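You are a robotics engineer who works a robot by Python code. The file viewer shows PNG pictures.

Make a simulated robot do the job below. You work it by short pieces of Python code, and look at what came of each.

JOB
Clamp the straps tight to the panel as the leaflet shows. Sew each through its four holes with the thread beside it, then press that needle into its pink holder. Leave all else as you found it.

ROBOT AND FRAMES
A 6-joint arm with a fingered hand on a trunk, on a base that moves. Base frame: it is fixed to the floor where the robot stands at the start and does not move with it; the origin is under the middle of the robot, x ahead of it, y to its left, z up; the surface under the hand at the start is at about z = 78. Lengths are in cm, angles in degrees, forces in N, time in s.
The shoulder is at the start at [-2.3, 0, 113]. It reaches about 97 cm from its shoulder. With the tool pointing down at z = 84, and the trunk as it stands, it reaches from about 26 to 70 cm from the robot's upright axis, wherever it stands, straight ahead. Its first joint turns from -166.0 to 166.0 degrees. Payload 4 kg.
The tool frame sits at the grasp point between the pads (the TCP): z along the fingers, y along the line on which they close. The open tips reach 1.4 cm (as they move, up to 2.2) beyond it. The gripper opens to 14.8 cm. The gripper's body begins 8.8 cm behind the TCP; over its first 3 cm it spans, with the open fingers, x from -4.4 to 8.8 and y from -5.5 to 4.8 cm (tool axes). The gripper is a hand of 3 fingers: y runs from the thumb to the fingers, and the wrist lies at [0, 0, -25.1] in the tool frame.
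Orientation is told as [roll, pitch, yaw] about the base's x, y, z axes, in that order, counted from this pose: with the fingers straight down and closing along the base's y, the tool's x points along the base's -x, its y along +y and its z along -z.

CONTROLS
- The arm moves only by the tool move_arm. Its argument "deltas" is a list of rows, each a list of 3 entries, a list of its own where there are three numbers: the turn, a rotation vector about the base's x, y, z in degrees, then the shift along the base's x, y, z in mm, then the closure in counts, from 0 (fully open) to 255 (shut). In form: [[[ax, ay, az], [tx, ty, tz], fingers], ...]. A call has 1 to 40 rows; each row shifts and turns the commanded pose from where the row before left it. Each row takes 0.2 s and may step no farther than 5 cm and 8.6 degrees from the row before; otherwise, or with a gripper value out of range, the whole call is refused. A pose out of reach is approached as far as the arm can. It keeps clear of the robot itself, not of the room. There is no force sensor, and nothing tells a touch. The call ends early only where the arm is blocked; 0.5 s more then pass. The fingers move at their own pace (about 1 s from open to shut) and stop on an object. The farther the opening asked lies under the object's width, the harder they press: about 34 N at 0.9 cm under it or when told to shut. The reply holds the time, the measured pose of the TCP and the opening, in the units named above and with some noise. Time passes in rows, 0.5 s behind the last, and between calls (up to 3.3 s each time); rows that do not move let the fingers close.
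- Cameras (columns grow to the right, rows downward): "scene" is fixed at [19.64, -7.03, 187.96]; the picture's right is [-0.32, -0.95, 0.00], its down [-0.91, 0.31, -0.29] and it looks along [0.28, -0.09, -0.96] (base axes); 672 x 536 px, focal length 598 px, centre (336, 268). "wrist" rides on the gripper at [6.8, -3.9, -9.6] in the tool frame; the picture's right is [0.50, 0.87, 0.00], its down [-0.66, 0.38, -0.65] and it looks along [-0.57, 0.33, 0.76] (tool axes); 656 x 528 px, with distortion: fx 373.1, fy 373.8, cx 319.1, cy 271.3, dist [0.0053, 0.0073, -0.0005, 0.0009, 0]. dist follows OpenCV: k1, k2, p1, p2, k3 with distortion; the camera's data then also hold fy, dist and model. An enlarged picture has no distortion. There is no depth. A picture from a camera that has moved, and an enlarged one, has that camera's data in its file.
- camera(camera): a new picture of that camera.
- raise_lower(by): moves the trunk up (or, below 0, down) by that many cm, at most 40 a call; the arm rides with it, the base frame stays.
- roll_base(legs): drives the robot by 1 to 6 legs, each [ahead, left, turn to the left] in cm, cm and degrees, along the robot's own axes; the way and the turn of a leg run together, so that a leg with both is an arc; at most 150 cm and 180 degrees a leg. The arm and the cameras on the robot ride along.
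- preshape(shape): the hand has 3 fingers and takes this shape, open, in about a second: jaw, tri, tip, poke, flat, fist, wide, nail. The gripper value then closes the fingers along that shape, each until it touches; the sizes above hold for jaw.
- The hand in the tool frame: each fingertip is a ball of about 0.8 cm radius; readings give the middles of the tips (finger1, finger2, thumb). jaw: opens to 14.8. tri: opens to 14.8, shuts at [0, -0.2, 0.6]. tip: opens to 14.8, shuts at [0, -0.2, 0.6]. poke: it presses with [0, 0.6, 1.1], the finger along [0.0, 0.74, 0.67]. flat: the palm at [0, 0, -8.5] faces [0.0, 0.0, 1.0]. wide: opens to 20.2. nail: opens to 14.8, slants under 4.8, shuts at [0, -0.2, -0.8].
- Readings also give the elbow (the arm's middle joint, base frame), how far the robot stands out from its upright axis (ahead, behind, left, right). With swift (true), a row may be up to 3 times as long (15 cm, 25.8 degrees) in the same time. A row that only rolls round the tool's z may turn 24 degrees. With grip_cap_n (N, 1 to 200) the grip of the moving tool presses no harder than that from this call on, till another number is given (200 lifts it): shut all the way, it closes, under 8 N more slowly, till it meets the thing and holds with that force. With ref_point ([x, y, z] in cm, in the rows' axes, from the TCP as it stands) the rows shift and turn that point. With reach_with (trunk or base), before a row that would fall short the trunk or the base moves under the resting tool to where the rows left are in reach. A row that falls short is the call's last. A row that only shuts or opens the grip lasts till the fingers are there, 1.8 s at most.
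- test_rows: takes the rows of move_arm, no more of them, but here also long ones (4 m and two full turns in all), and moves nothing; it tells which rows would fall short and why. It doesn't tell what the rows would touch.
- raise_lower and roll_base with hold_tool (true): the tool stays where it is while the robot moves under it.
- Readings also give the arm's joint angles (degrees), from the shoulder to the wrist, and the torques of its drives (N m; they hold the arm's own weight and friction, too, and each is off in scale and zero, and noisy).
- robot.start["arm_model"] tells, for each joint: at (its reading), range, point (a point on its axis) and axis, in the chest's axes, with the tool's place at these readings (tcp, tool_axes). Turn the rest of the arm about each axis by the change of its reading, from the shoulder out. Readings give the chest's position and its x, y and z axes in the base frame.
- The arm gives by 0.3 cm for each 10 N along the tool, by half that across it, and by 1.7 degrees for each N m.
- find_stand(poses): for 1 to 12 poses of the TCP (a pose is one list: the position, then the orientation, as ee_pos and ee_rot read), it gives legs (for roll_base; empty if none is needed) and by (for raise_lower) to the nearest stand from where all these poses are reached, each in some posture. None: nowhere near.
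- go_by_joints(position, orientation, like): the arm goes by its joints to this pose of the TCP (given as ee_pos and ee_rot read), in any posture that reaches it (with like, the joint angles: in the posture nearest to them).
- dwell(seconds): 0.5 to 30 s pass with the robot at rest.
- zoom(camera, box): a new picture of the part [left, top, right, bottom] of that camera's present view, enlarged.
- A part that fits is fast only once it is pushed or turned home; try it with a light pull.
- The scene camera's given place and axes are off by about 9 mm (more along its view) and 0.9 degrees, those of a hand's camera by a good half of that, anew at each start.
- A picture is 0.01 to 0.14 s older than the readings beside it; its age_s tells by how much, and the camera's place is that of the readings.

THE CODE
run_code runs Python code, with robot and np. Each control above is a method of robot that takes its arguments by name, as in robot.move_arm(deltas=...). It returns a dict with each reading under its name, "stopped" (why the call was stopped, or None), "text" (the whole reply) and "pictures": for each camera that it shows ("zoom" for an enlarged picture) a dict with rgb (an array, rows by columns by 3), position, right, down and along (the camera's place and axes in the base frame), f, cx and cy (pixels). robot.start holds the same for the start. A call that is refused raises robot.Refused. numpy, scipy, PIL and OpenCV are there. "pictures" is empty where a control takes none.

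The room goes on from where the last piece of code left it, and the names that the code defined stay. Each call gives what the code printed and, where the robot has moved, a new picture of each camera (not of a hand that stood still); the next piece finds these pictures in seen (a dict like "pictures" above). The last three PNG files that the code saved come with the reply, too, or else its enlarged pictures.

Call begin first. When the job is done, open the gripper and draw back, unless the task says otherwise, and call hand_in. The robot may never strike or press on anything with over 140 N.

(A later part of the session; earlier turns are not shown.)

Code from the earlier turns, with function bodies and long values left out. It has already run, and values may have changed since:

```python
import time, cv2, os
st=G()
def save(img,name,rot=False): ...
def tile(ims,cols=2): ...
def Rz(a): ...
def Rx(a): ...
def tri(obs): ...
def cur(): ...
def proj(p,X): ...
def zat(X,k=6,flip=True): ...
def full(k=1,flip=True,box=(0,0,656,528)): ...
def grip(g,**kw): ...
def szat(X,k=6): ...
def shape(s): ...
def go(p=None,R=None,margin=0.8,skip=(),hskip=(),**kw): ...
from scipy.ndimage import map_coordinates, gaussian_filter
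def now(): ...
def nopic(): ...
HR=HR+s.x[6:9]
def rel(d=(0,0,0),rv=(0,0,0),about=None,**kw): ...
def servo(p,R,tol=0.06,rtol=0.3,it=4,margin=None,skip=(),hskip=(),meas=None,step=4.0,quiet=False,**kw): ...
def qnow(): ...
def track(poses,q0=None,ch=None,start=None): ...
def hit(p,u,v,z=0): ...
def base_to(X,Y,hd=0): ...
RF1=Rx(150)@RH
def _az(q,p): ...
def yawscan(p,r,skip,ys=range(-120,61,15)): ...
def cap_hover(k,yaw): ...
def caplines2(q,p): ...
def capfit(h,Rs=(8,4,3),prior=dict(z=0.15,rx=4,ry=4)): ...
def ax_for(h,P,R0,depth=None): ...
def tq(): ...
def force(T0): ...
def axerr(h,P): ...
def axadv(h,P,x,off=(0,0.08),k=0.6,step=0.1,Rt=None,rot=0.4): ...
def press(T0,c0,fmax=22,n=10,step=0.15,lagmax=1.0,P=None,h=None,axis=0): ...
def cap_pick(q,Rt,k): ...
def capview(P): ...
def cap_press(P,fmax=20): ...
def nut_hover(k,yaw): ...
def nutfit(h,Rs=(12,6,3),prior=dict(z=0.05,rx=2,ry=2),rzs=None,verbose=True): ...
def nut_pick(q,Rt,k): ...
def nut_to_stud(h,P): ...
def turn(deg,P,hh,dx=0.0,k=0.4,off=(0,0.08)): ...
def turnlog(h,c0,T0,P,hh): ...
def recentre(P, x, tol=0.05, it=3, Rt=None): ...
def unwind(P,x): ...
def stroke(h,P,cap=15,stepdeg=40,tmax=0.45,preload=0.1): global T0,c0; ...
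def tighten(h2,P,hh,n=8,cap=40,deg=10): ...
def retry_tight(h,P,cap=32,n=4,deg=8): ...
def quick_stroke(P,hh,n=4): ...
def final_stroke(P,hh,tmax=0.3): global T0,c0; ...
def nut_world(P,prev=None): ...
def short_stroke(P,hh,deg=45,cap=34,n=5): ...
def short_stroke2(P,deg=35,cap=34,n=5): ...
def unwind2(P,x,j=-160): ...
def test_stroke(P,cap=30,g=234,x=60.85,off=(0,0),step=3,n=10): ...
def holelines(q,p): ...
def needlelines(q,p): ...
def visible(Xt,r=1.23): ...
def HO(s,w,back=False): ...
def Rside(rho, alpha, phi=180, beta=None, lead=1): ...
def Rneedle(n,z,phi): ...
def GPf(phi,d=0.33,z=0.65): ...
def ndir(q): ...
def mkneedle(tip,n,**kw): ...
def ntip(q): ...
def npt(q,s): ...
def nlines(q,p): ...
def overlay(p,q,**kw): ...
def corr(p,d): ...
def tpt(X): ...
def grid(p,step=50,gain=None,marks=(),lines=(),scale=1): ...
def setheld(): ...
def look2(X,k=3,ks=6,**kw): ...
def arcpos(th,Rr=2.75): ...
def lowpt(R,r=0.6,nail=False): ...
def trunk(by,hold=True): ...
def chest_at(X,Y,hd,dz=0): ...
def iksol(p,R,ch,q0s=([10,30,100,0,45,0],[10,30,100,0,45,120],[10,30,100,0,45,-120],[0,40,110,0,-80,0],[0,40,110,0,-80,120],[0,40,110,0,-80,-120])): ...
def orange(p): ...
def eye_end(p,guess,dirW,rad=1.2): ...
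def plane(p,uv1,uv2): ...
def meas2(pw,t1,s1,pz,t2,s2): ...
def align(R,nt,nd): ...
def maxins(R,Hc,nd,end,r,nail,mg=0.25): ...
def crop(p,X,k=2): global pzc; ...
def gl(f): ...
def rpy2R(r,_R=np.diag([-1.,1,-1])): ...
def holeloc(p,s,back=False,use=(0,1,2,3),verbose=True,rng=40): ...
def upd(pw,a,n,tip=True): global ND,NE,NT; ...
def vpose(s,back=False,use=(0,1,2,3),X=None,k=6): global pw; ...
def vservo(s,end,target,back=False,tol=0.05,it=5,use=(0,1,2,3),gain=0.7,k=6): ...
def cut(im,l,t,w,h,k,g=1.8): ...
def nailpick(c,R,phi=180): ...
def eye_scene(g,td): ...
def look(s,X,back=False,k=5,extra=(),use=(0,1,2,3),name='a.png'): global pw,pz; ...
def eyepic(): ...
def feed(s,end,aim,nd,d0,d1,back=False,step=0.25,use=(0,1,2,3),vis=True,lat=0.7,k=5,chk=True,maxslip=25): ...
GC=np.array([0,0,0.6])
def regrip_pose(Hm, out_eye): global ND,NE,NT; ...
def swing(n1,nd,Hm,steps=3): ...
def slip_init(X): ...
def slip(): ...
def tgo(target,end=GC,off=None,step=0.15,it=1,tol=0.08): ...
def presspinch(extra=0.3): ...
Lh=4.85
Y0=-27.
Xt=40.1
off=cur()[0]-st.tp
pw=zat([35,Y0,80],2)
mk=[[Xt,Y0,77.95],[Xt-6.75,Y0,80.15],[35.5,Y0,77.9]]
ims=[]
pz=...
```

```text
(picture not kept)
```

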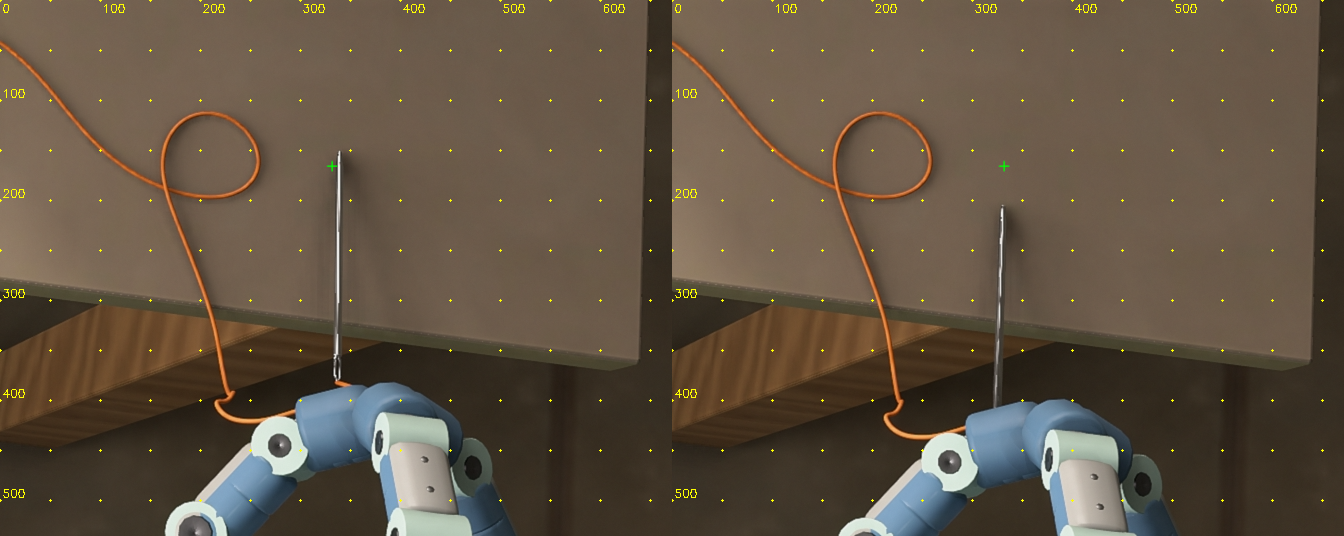

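```python
for th in (60,45,30,15,0):
    p=np.array([39.0-7.1*np.sin(np.radians(th)),Y0,77.95+7.1*np.cos(np.radians(th))+Lh])
    go(p+off,quiet=True,step=0.5)
Xt=39.6
go(np.array([Xt,Y0,90.8])+off,quiet=True,step=0.5); robot.dwell(seconds=2.0)
servo([Xt-0.1,Y0,77.9+7.1+Lh+0.25],RF1,tol=0.1,it=2)
off=cur()[0]-st.tp
for th in (15,30,45,60,72):
    p=np.array([Xt-7.1*np.sin(np.radians(th))-0.1+0.5*(th>20),Y0,77.95+7.1*np.cos(np.radians(th))+Lh])
    go(p+off,quiet=True,step=0.5)
now(); pz=szat([37,Y0,79],6)
mk=[[40.2,Y0,77.95],[35.5,Y0,77.9]]
nopic(); save(grid(pz,marks=mk),'a.png'); print(st.tp)
```

```text
servo 1 at [ 39.51 -27.06  90.1 ] err [-0.01  0.06 -0.  ] [-0.04 -0.15 -0.07] w 0.01
[ 33.306 -26.962  84.97 ]
at 4827 s; pictures: scene, wrist, z.png, a.png
```

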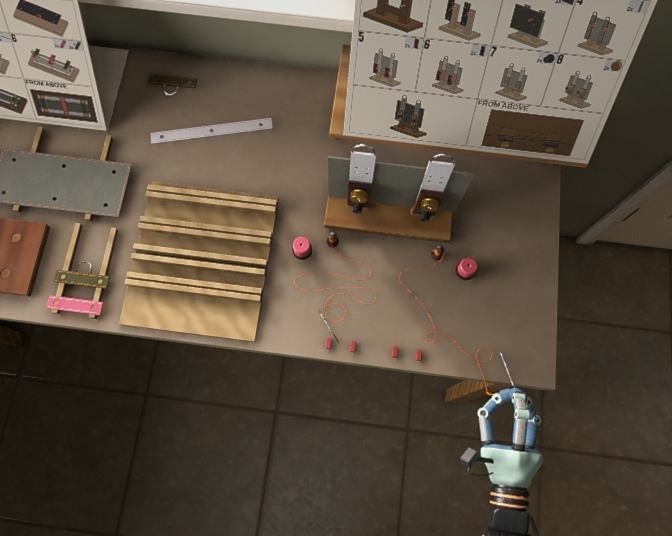

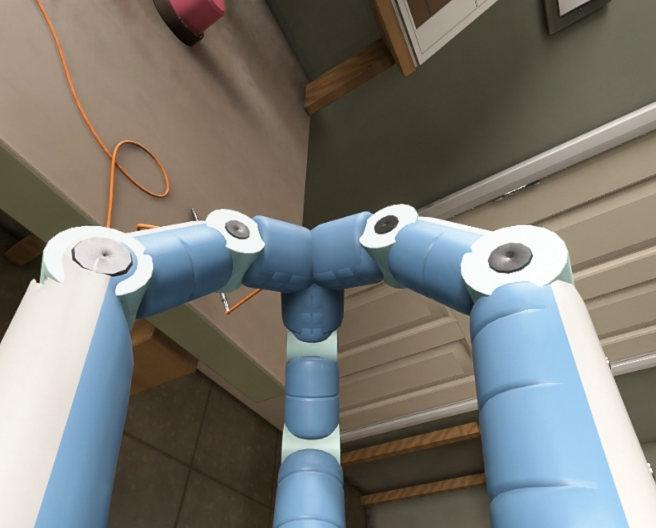

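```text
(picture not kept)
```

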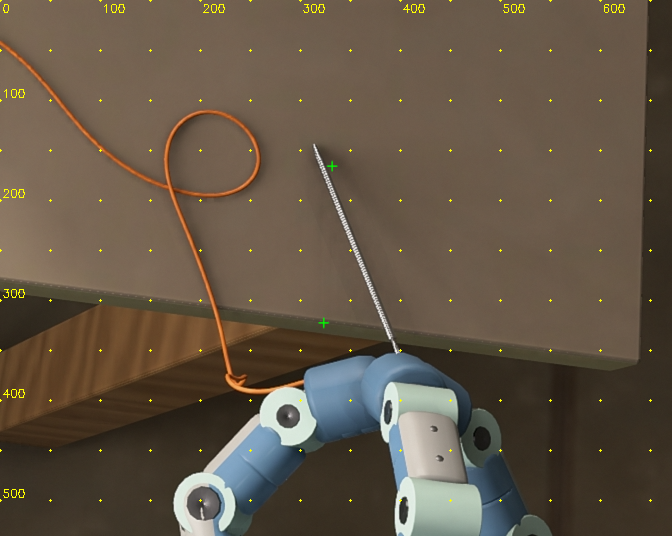

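```python
ims=[]
for i in range(6):
    robot.dwell(seconds=0.5); pz=szat([37,Y0,79],6); ims.append(grid(pz,marks=mk)[100:450,180:520])
nopic(); save(tile(ims,3),'a.png')
```

```text
at 4835 s; pictures: scene, wrist, z.png, a.png
```

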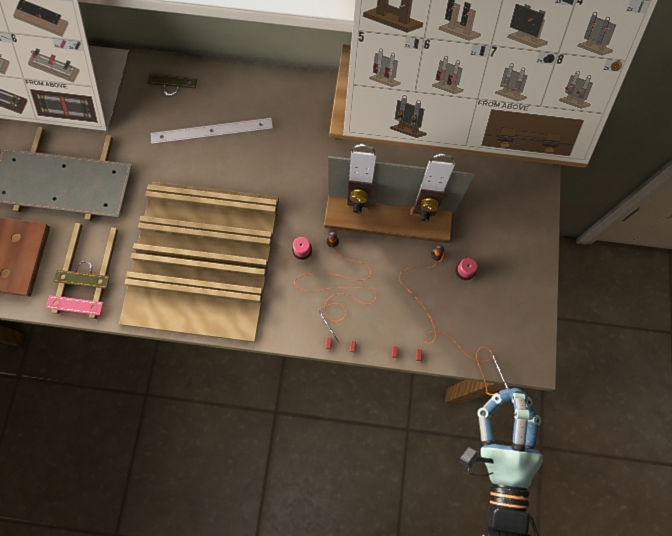

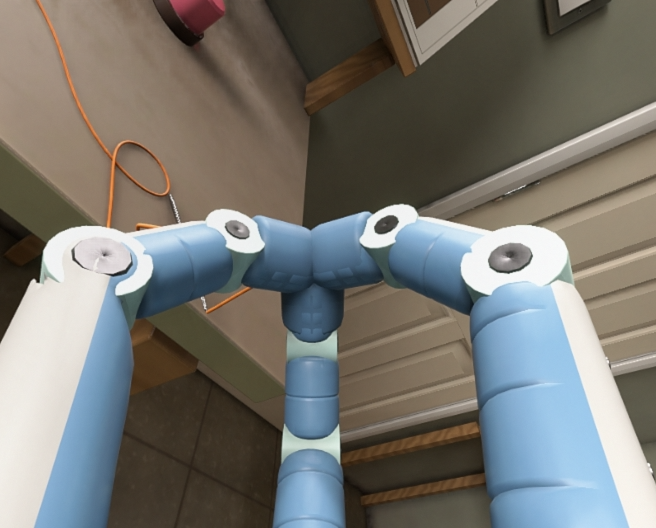

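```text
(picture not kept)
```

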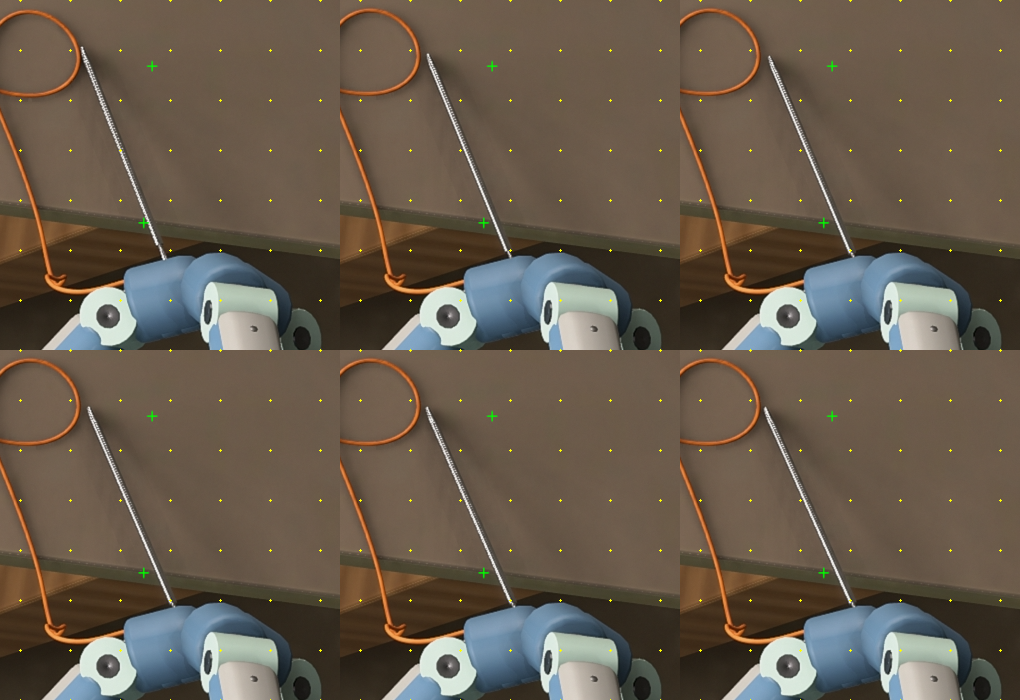

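```python
def ridge(p):
    I=p['rgb'].astype(np.float32).mean(2); D=np.abs(gaussian_filter(I,1.2)-cv2.medianBlur(I.astype(np.uint8),21).astype(np.float32))
    o=cv2.dilate(orange(p).astype(np.uint8),np.ones((7,7),np.uint8))>0; D[o]=0; return np.minimum(D,25)
def findneedle(p,Yc,X0=35.9,X1=38.6,yr=4,ar=40,z=78.02):
    D=ridge(p); best=(-1,0,0); xs=np.linspace(X0,X1,28)
    def sc(y,a):
        uv=proj(p,np.c_[xs,y+(xs-X0)*np.tan(np.radians(a)),np.full(len(xs),z)]); v=map_coordinates(D,[uv[:,1],uv[:,0]],order=1); return v.mean()-0.5*v.std()
    best=max((sc(y,a),y,a) for y in np.arange(Yc-yr,Yc+yr,0.08) for a in np.arange(-ar,ar,2.5))
    best=max((sc(y,a),y,a) for y in best[1]+np.arange(-0.1,0.1,0.02) for a in best[2]+np.arange(-3,3,0.5))
    n=np.array([np.cos(np.radians(best[2])),np.sin(np.radians(best[2])),0]); o=np.array([X0,best[1],z]); s=np.arange(1.5,8,0.03)
    uv=proj(p,o+s[:,None]*n); Dm=cv2.dilate(D,np.ones((5,5),np.uint8)); v=map_coordinates(Dm,[uv[:,1],uv[:,0]],order=1); k=np.argmax(np.cumsum(np.sign(v-7)))
    return o+n*s[k],n,round(best[0],1)
t,n,sc_=findneedle(pz,-26.5); print(t,n,sc_)
rel([-0.15,1.6,-0.7],step=0.4); robot.dwell(seconds=0.5)
pz=szat([37,Y0,79],6); t,n,sc_=findneedle(pz,-26); print(t,n,sc_)
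nopic(); save(grid(pz,marks=[t,t-n*7.1,[35.5,Y0,77.9]]),'a.png')
```

```text
[ 40.41  -24.871  78.02 ] [0.895 0.446 0.   ] 25.0
[ 39.886 -23.504  78.02 ] [0.91  0.415 0.   ] 25.0
at 4840 s; pictures: scene, wrist, z.png, a.png
```

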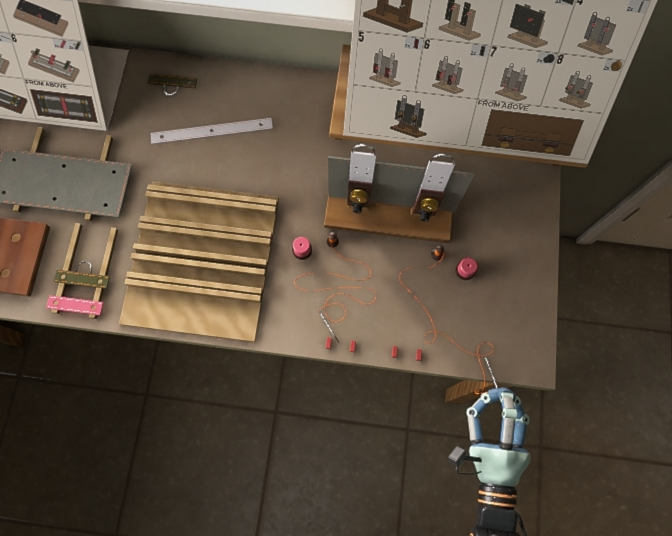

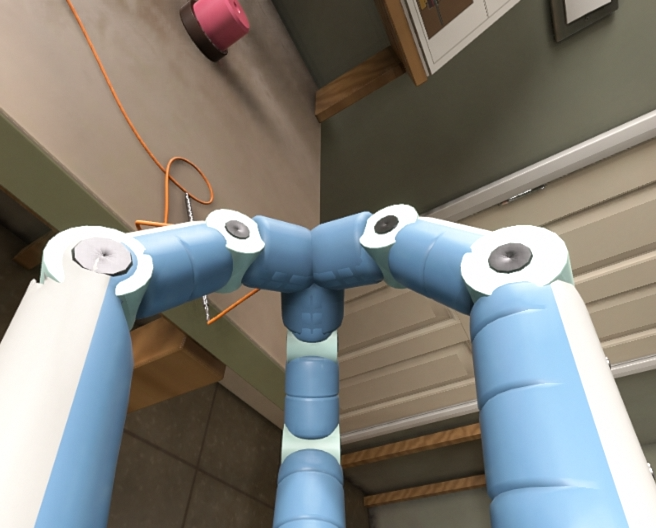

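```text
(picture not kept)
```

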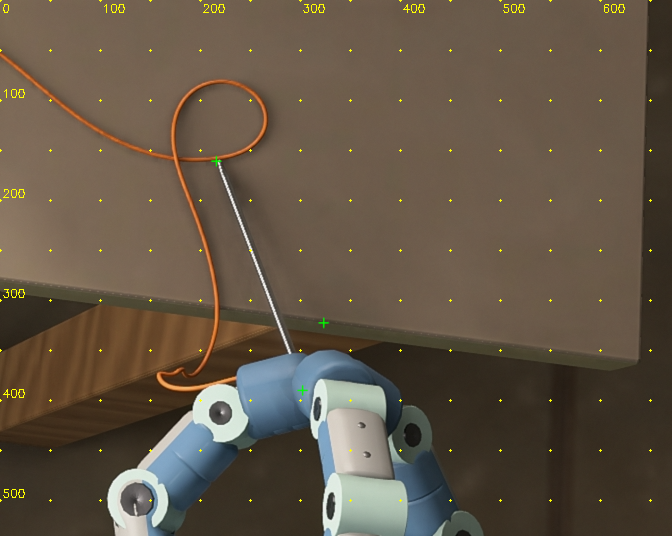

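```python
def chuckpose(t,n,sg=1.45,Xmax=34.3,R0r=None):
    R0r=RF1 if R0r is None else R0r
    e=t-n*7.1; a=np.degrees(np.arctan2(n[1],n[0])); s=min(sg,(Xmax+0.2-0.7*abs(n[1])-e[0])/n[0]); Rr=Rz(a)@R0r
    return e+n*s-Rr@GC+[0,0,0.01],Rr,s
p_,R_,s_=chuckpose(t,n); print(p_,s_); track([(p_-n*4,R_),(p_,R_)])
rel([-0.2,0.5,-1.45],step=0.5)
pz=szat([37,-25,79],6); t,n,sc_=findneedle(pz,-25); print('laid',t,n,sc_); ims=[grid(pz,marks=[t,t-n*7.1])]
if (t-n*3.55)[0]>36.0:
    shape('jaw')
    p_,R_,s_=chuckpose(t,n)
    rel(-n*3.5,step=3); go(p_-n*3.0+off,R_,quiet=True,margin=0.5); grip(195,grip_cap_n=2)
    now(); pz=szat([37,-25,79],6); t2,n2,sc_=findneedle(pz,-25); print('after',t2,n2,sc_)
    pw=zat(t2-n2*6,2.5); mk=[t2,t2-n2*7.1]; ims+=[grid(pz,marks=mk),grid(pw,marks=mk)]
nopic(); save(tile(ims),'a.png')
```

```text
[ 33.664 -26.339  78.03 ] 0.8624646037614765
  q [ 30.  37. 125. -51. -91.  69.] min|j6| 84  limit margin 13  minJ2 26 err 0.00
  q [ 25.  38. 120. -47. -88.  71.] min|j6| 88  limit margin 24  minJ2 37 err 0.00
laid [ 40.658 -24.621  78.02 ] [0.906 0.423 0.   ] 25.0
Traceback (most recent call last):
  File "code360", line 11, in <module>
    rel(-n*3.5,step=3); go(p_-n*3.0+off,R_,quiet=True,margin=0.5); grip(195,grip_cap_n=2)
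                        ~~^^^^^^^^^^^^^^^^^^^^^^^^^^^^^^^^^^^^^^^
  File "code30", line 48, in go
    if c[0]<margin: raise RuntimeError('clearance %s'%(c,))
                    ^^^^^^^^^^^^^^^^^^^^^^^^^^^^^^^^^^^^^^^
RuntimeError: clearance (0.05, 'table', 'f2tip')
at 4847 s; pictures: scene, wrist, 7018_zoom.png
```

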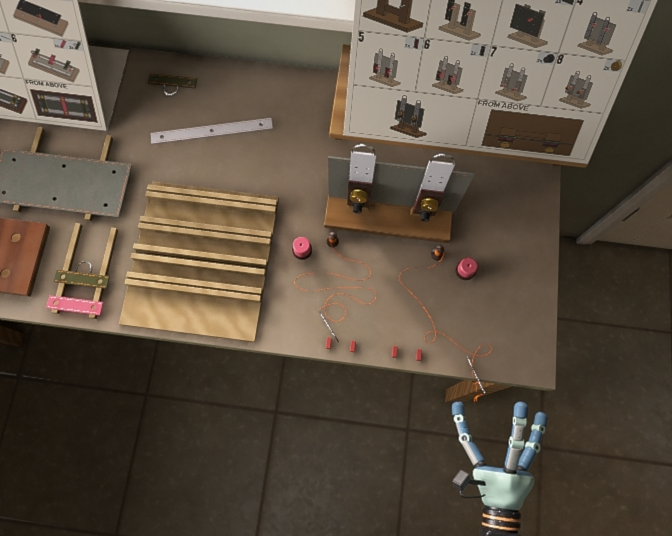

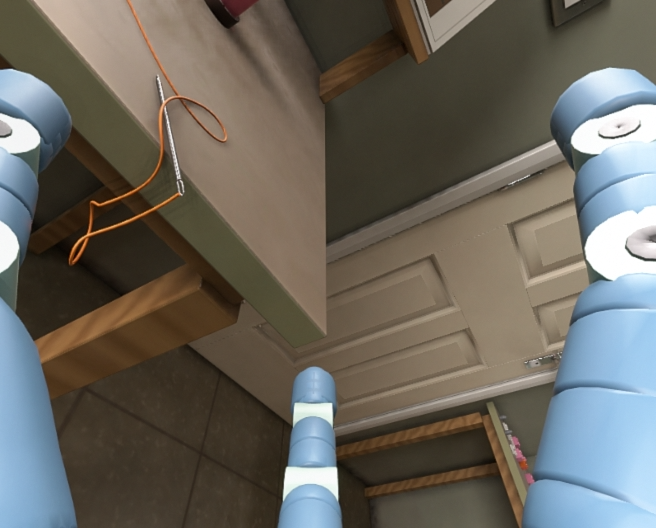

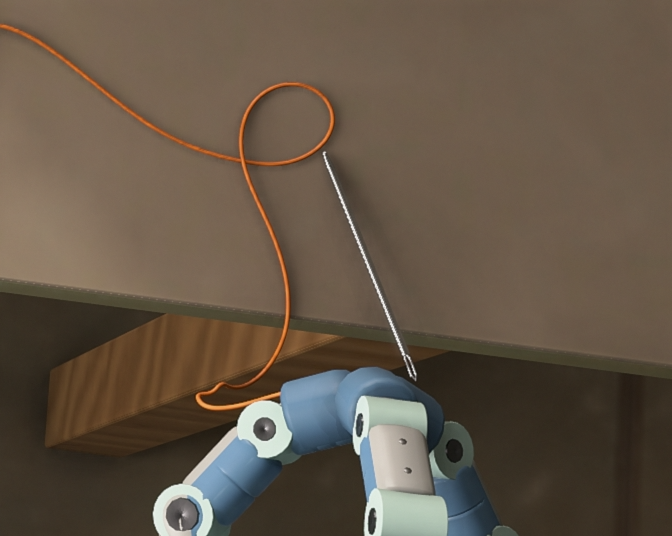

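```python
grip(195,grip_cap_n=2)
pz=szat([37,-22,79],6); t,n,sc_=findneedle(pz,-22,X0=35.7,X1=37.8); print('now',t,n,sc_); ims=[grid(pz,marks=[t,t-n*7.1])]
p_,R_,s_=chuckpose(t,n); print(p_,s_)
go(p_-n*3.0+off,R_,quiet=True,margin=0.3); now()
pz=szat([37,-22,79],6); t2,n2,sc_=findneedle(pz,-22,X0=35.7,X1=37.8); print('after',t2,n2,sc_)
pw=zat(t2-n2*6,2.5); mk=[t2,t2-n2*7.1]; ims+=[grid(pz,marks=mk),grid(pw,marks=mk)]
nopic(); save(tile(ims),'a.png')
```

```text
now [ 41.122 -17.893  78.02 ] [0.814 0.581 0.   ] 25.0
[ 33.605 -23.254  78.03 ] -1.5332974409345905
after [ 40.401 -17.029  78.02 ] [0.829 0.559 0.   ] 22.1
at 4857 s; pictures: scene, wrist, z.png, a.png
```

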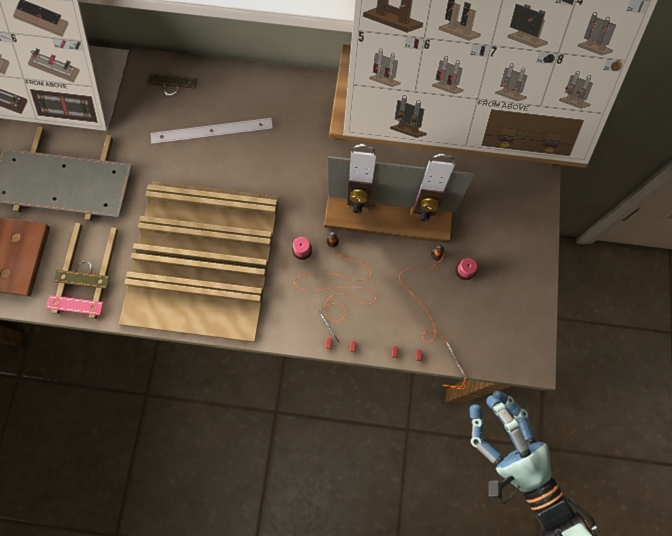

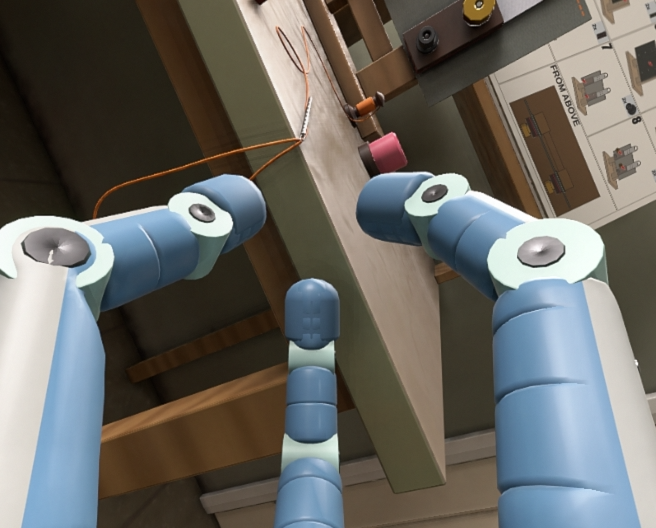

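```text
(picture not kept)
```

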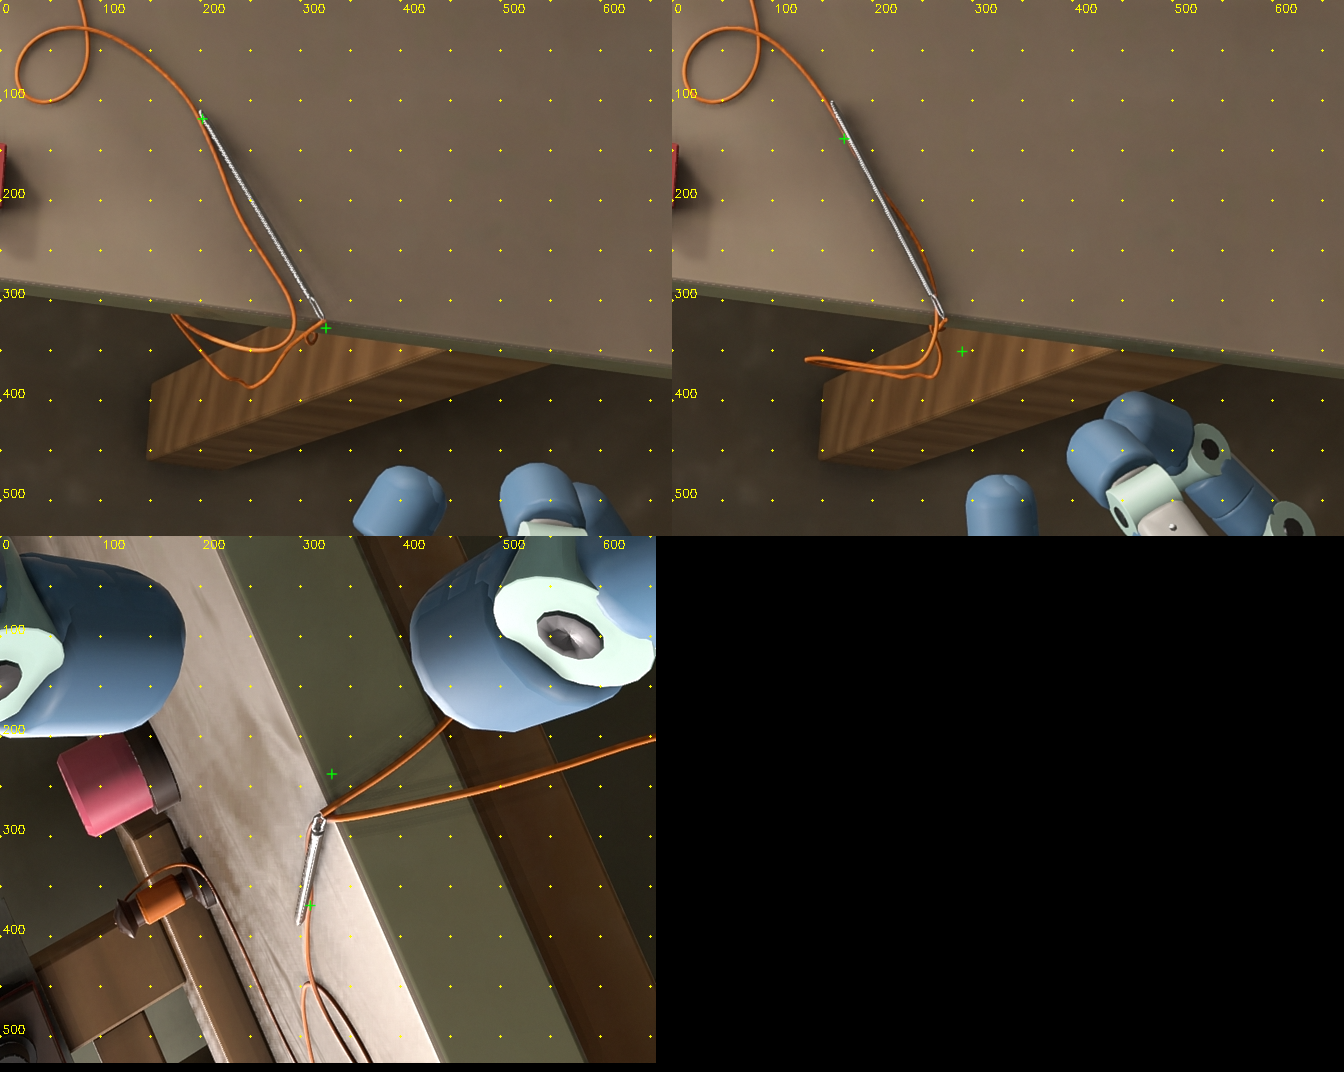

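```python
go(np.array([29.5,-20.0,76.5])+off,Rz(10)@RF1,quiet=True,margin=0.5); now()
pz=szat([37,-19,79],6); t,n,sc_=findneedle(pz,-19,X0=36.2,X1=38.8,ar=60); print('now',t,n,sc_)
pw=full(2); nopic(); save(grid(pz,marks=[t,t-n*7.1]),'a.png'); save(grid(pw),'b.png')
```

```text
now [ 40.906 -16.842  78.02 ] [0.843 0.537 0.   ] 25.0
at 4865 s; pictures: scene, wrist, z.png, a.png, b.png
```

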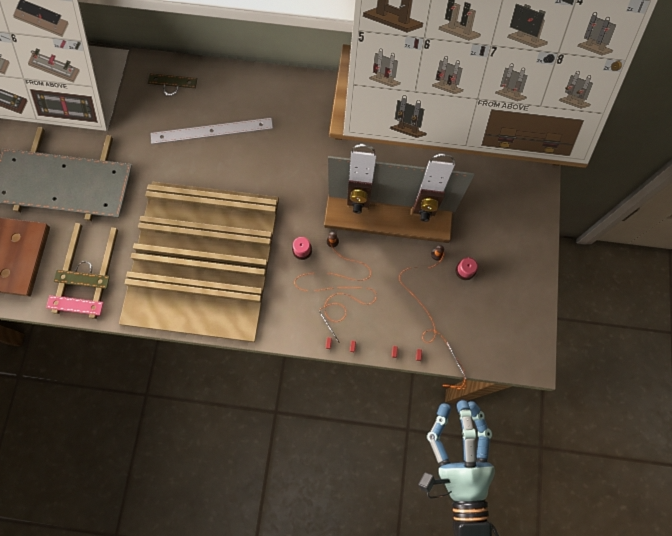

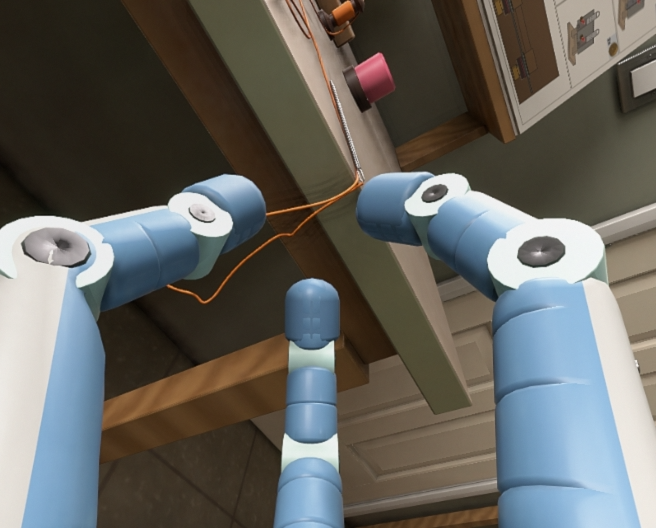

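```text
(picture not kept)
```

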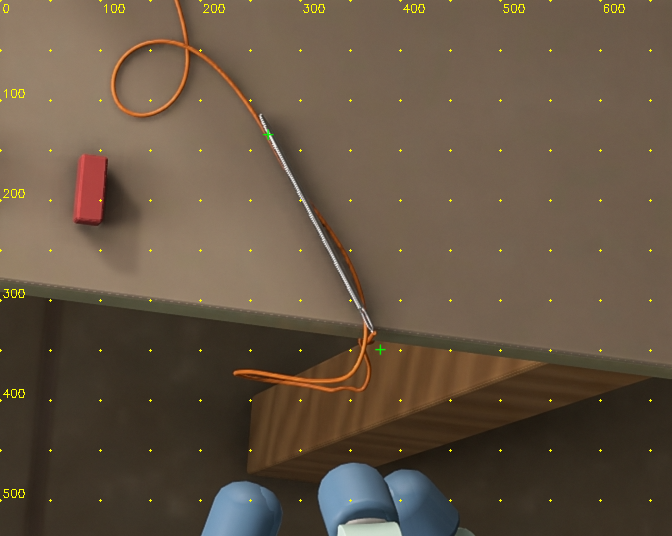

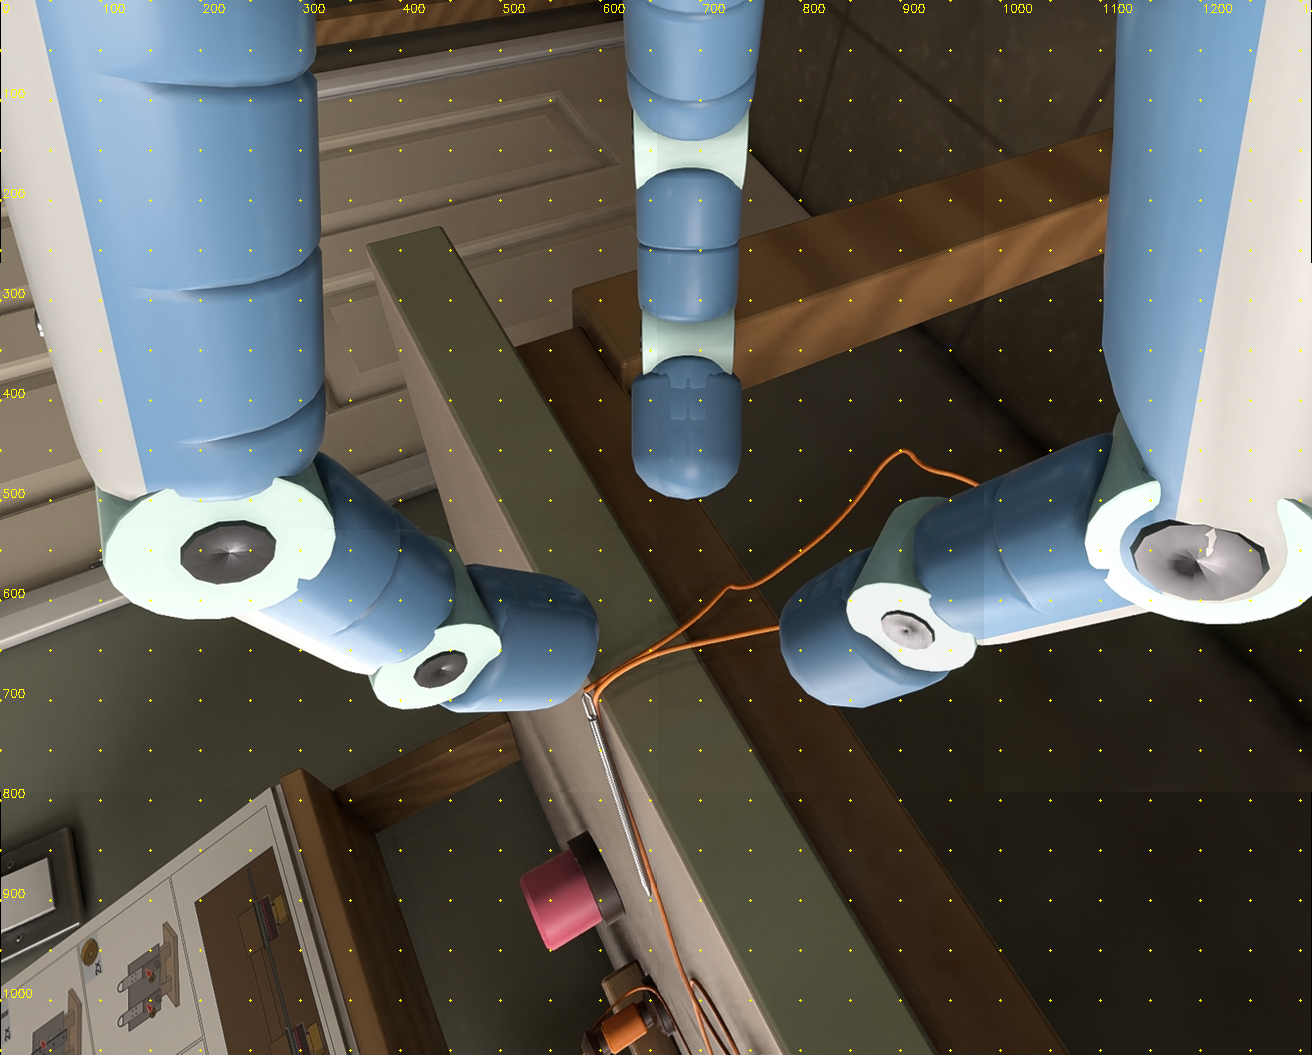

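```python
e,er=tri([(pz,372,333),(pw,587,690)]); print('eye',e.round(2),er)
for (a,b) in (((360,355),(650,655)),((345,378),(700,638)),((366,346),(728,588))): print(tri([(pz,*a),(pw,*b)]))
go(np.array([28.5,-20.6,76.6])+off,Rx(30)@RF1,quiet=True,margin=0.5)
shape('nail'); grip(215,grip_cap_n=5)
Rn=Rx(30)@RF1; print(Rn.round(2))
servo([34.3,e[1]+0.1,76.75],Rn,tol=0.1,it=2,step=1.5)
pw=zat([35.3,e[1],76.9],3); pz=szat([36,-20,78],6); mk=[e,[35.4,e[1]+0.1,76.75]]
nopic(); save(tile([grid(pw,marks=mk),grid(pz,marks=mk)]),'a.png')
```

```text
eye [ 35.33 -20.29  78.31] [0.038, 0.038]
(array([ 34.829, -20.246,  76.844]), [0.073, 0.073])
(array([ 34.213, -19.971,  75.877]), [0.141, 0.141])
(array([ 35.433, -21.005,  74.212]), [0.012, 0.012])
[[ 0.  0.  1.]
 [-0. -1.  0.]
 [ 1.  0.  0.]]
servo 2 at [ 34.29 -20.25  76.78] err [ 0.01  0.06 -0.03] [ 0.12 -0.12  0.23] w 2.39
at 4878 s; pictures: scene, wrist, z.png, a.png
```

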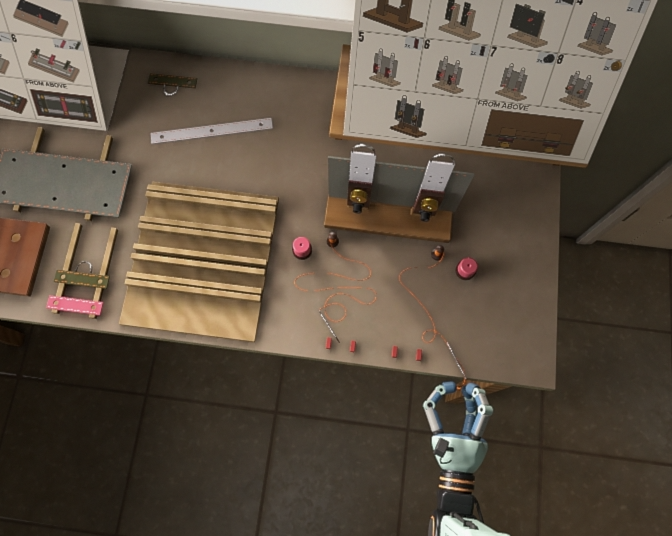

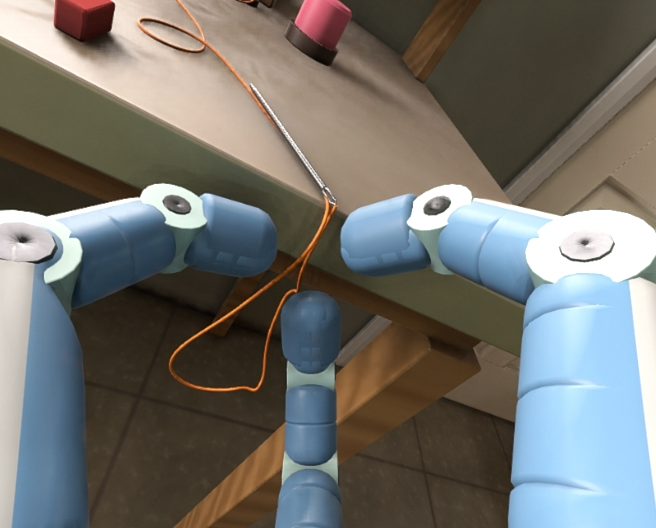

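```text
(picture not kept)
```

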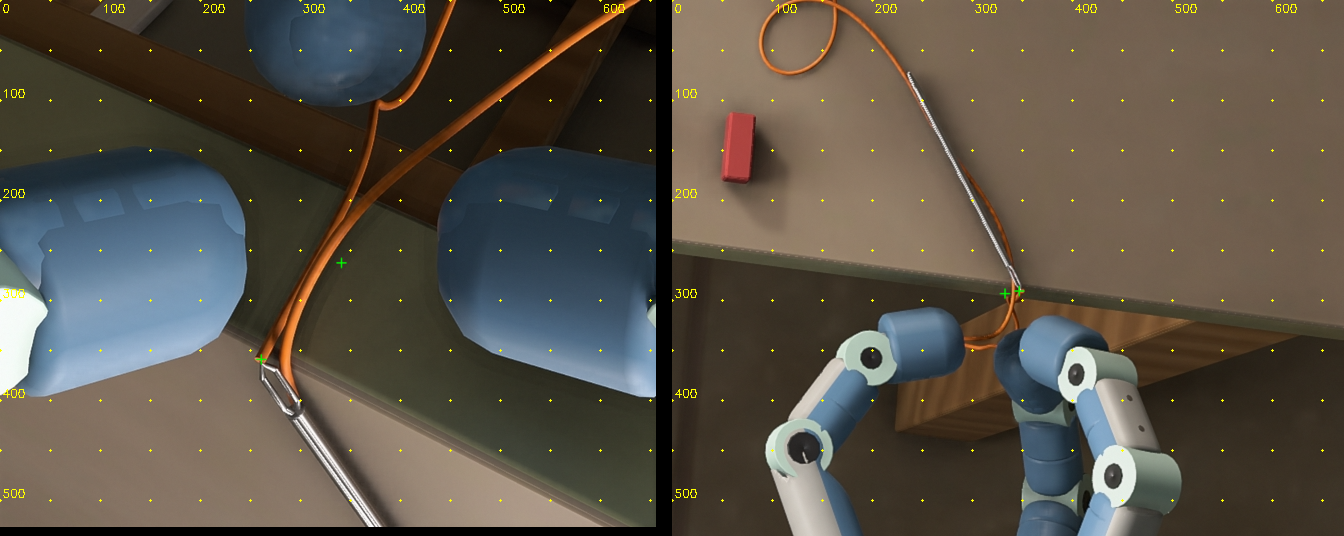

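```python
grip(222,grip_cap_n=5)
servo([34.7,-20.7,76.25],Rn,tol=0.1,it=2,step=0.5)
T0=tq()
for i in range(6):
    rel([0.2 if st.tp[0]<35.1 else 0.12,0,0],step=0.2); now(); F=force(T0); print(st.tp.round(2),cur()[0].round(2),F.round(1))
    if F[0]<-4 and st.tp[0]>35.15: break
a=grid(zat([35.3,-20.5,76.5],3))
grip(255,grip_cap_n=5); robot.dwell(seconds=0.7); now(); print(st.tp.round(2),st.tips.tolist())
rel([-0.9,0,0.2],step=0.3); rel([-0.7,0,0.7],step=0.3); now()
pz=szat([36,-20,78],6)
nopic(); save(tile([a,grid(zat([34.5,-20.5,77.5],3)),grid(pz)]),'a.png')
```

```text
servo 2 at [ 34.73 -20.65  76.35] err [-0.03 -0.05 -0.1 ] [ 0.09 -0.17 -0.36] w 1.82
[ 34.9  -20.54  76.36] [ 34.82 -20.64  76.23] [-0.2 -0.2 -0.5]
[ 35.09 -20.53  76.24] [ 35.02 -20.64  76.23] [ 2.3 -0.4 -1.3]
[ 35.25 -20.4   76.31] [ 35.22 -20.64  76.23] [ 3.5 -0.3 -2.5]
[ 35.5  -20.45  76.3 ] [ 35.34 -20.64  76.23] [ 1.3 -0.3 -0.6]
[ 35.47 -20.56  76.31] [ 35.46 -20.64  76.23] [-1.   0.2 -0. ]
[ 35.49 -20.52  76.31] [ 35.58 -20.64  76.23] [-2.   0.5 -1.4]
[ 35.42 -20.46  76.3 ] [[0.65, 0.48, -0.67], [-1.03, 0.63, -1.0], [0.01, -0.4, -0.8]]
at 4899 s; pictures: scene, wrist, z.png, a.png
```

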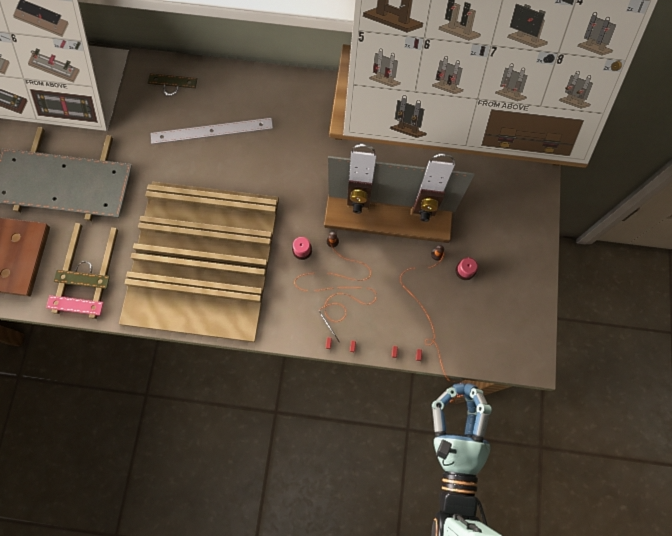

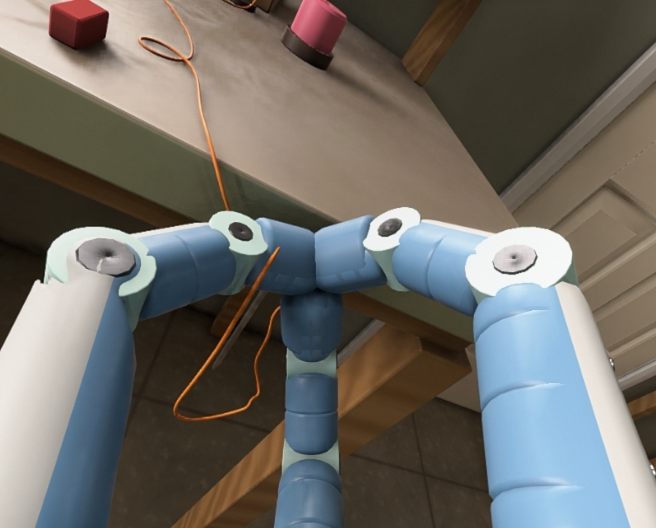

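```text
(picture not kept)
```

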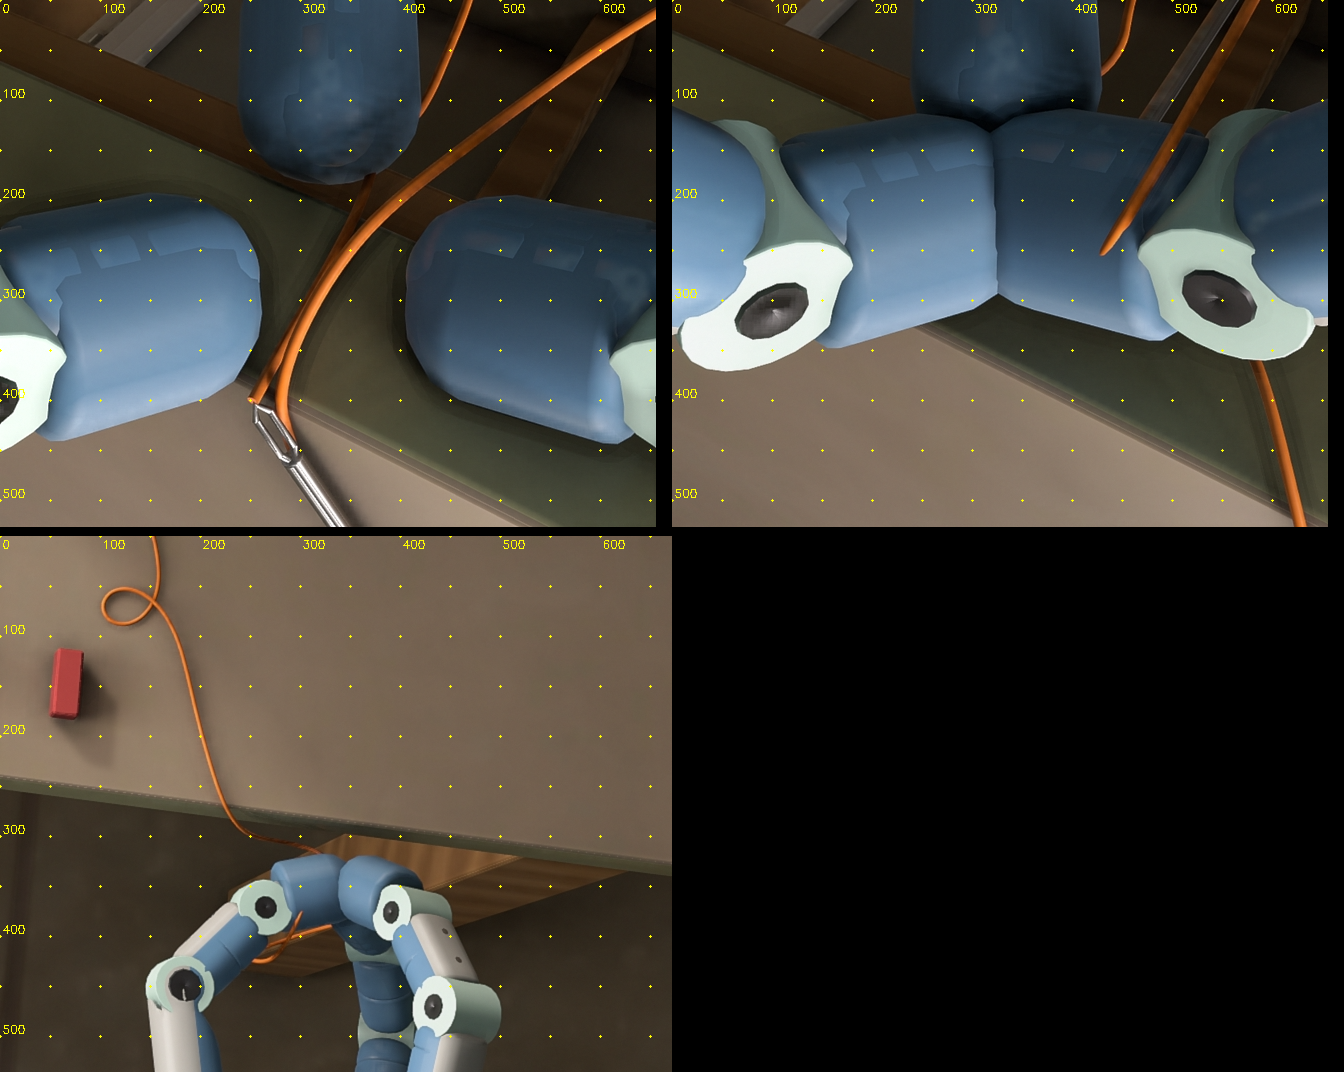

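```python
now(); print(st.tips.tolist())
rel([-2,0,0],step=0.5); go(np.array([31.5,-20.5,92])+off,quiet=True,step=1.0); now(); a=grid(full(1))
go(np.array([41,-21,96])+off,quiet=True,step=1.0); now()
trunk(20); 
base_to(-8,-19,0); now(); print(st.tp.round(2),qnow())
b=grid(zat(st.tp-[0,0,4],1.5))
nopic(); save(tile([a,b]),'a.png')
```

```text
[[0.56, 0.51, -0.71], [-1.03, 0.63, -1.0], [0.02, -0.34, -0.65]]
trunk None [-25.7, 6.0] [ 41.1  -20.82  95.92] [3.6, 45.6, 0.0, 114.7, -1.6, -78.8, 90.7]
base [ -7.78 -18.91   0.  ] 2.379999999999999 None
[ 56.85 -20.12  96.01] [  3.6  45.5 114.7  -1.6 -78.8  90.7]
at 4926 s; pictures: scene, wrist, z.png, a.png
```

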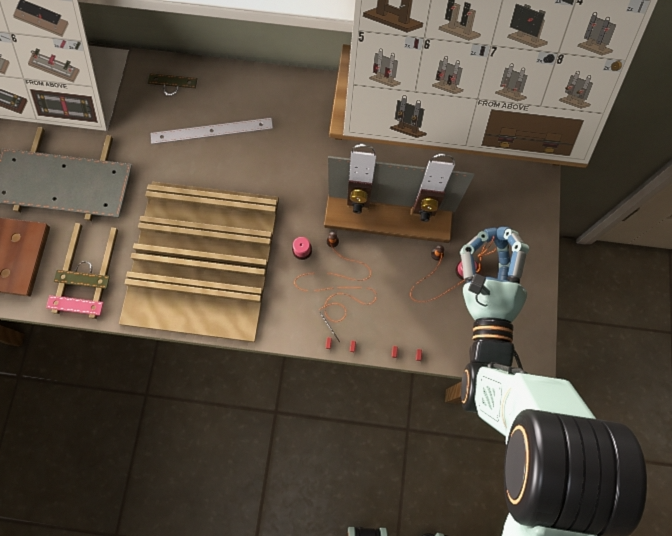

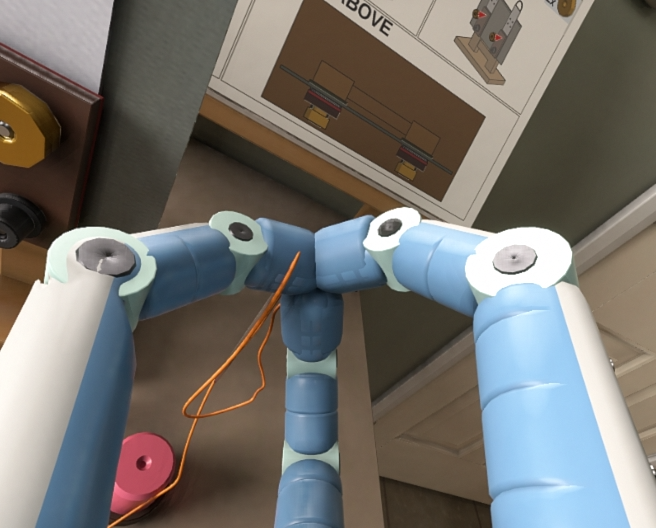

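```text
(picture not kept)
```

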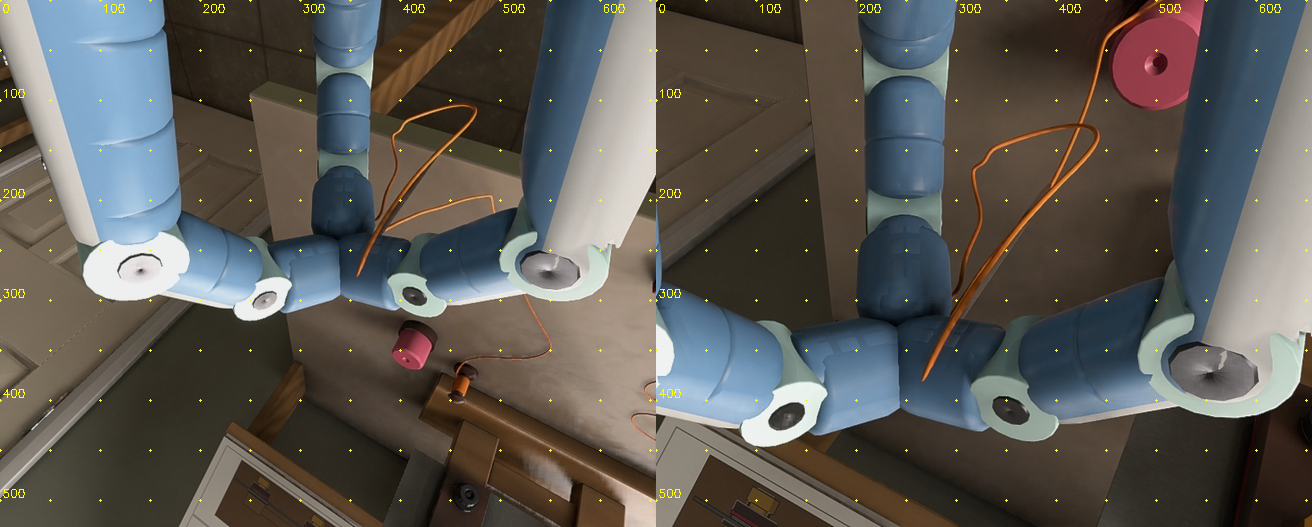

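```python
servo([55.4,-18.9,94.5],Rn,tol=0.15,it=1,step=1)
pw=zat(st.tp-[0,0,5],3); pz=szat(st.tp-[0,0,7],6); mk=[st.tp-[0,0,k] for k in (2,5,9)]+[HR]
nopic(); save(tile([grid(pw,marks=mk,gain=1.5),grid(pz,marks=mk,gain=1.5)]),'a.png'); print(st.tips.tolist())
```

```text
servo 1 at [ 55.51 -19.02  94.51] err [-0.11  0.12 -0.01] [ 0.19 -0.12 -0.2 ] w 0.0
[[0.56, 0.51, -0.71], [-1.03, 0.63, -1.0], [0.02, -0.34, -0.65]]
at 4932 s; pictures: scene, wrist, z.png, a.png
```

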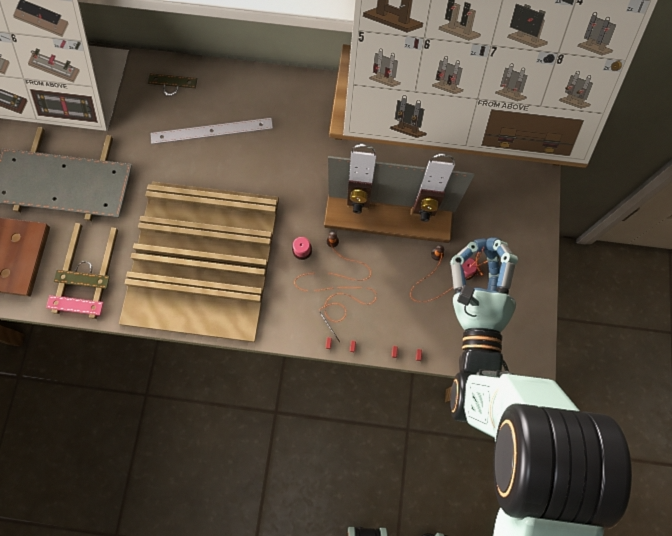

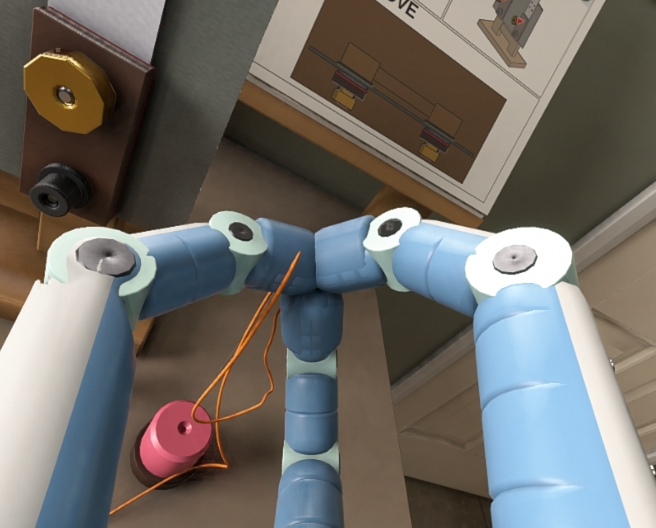

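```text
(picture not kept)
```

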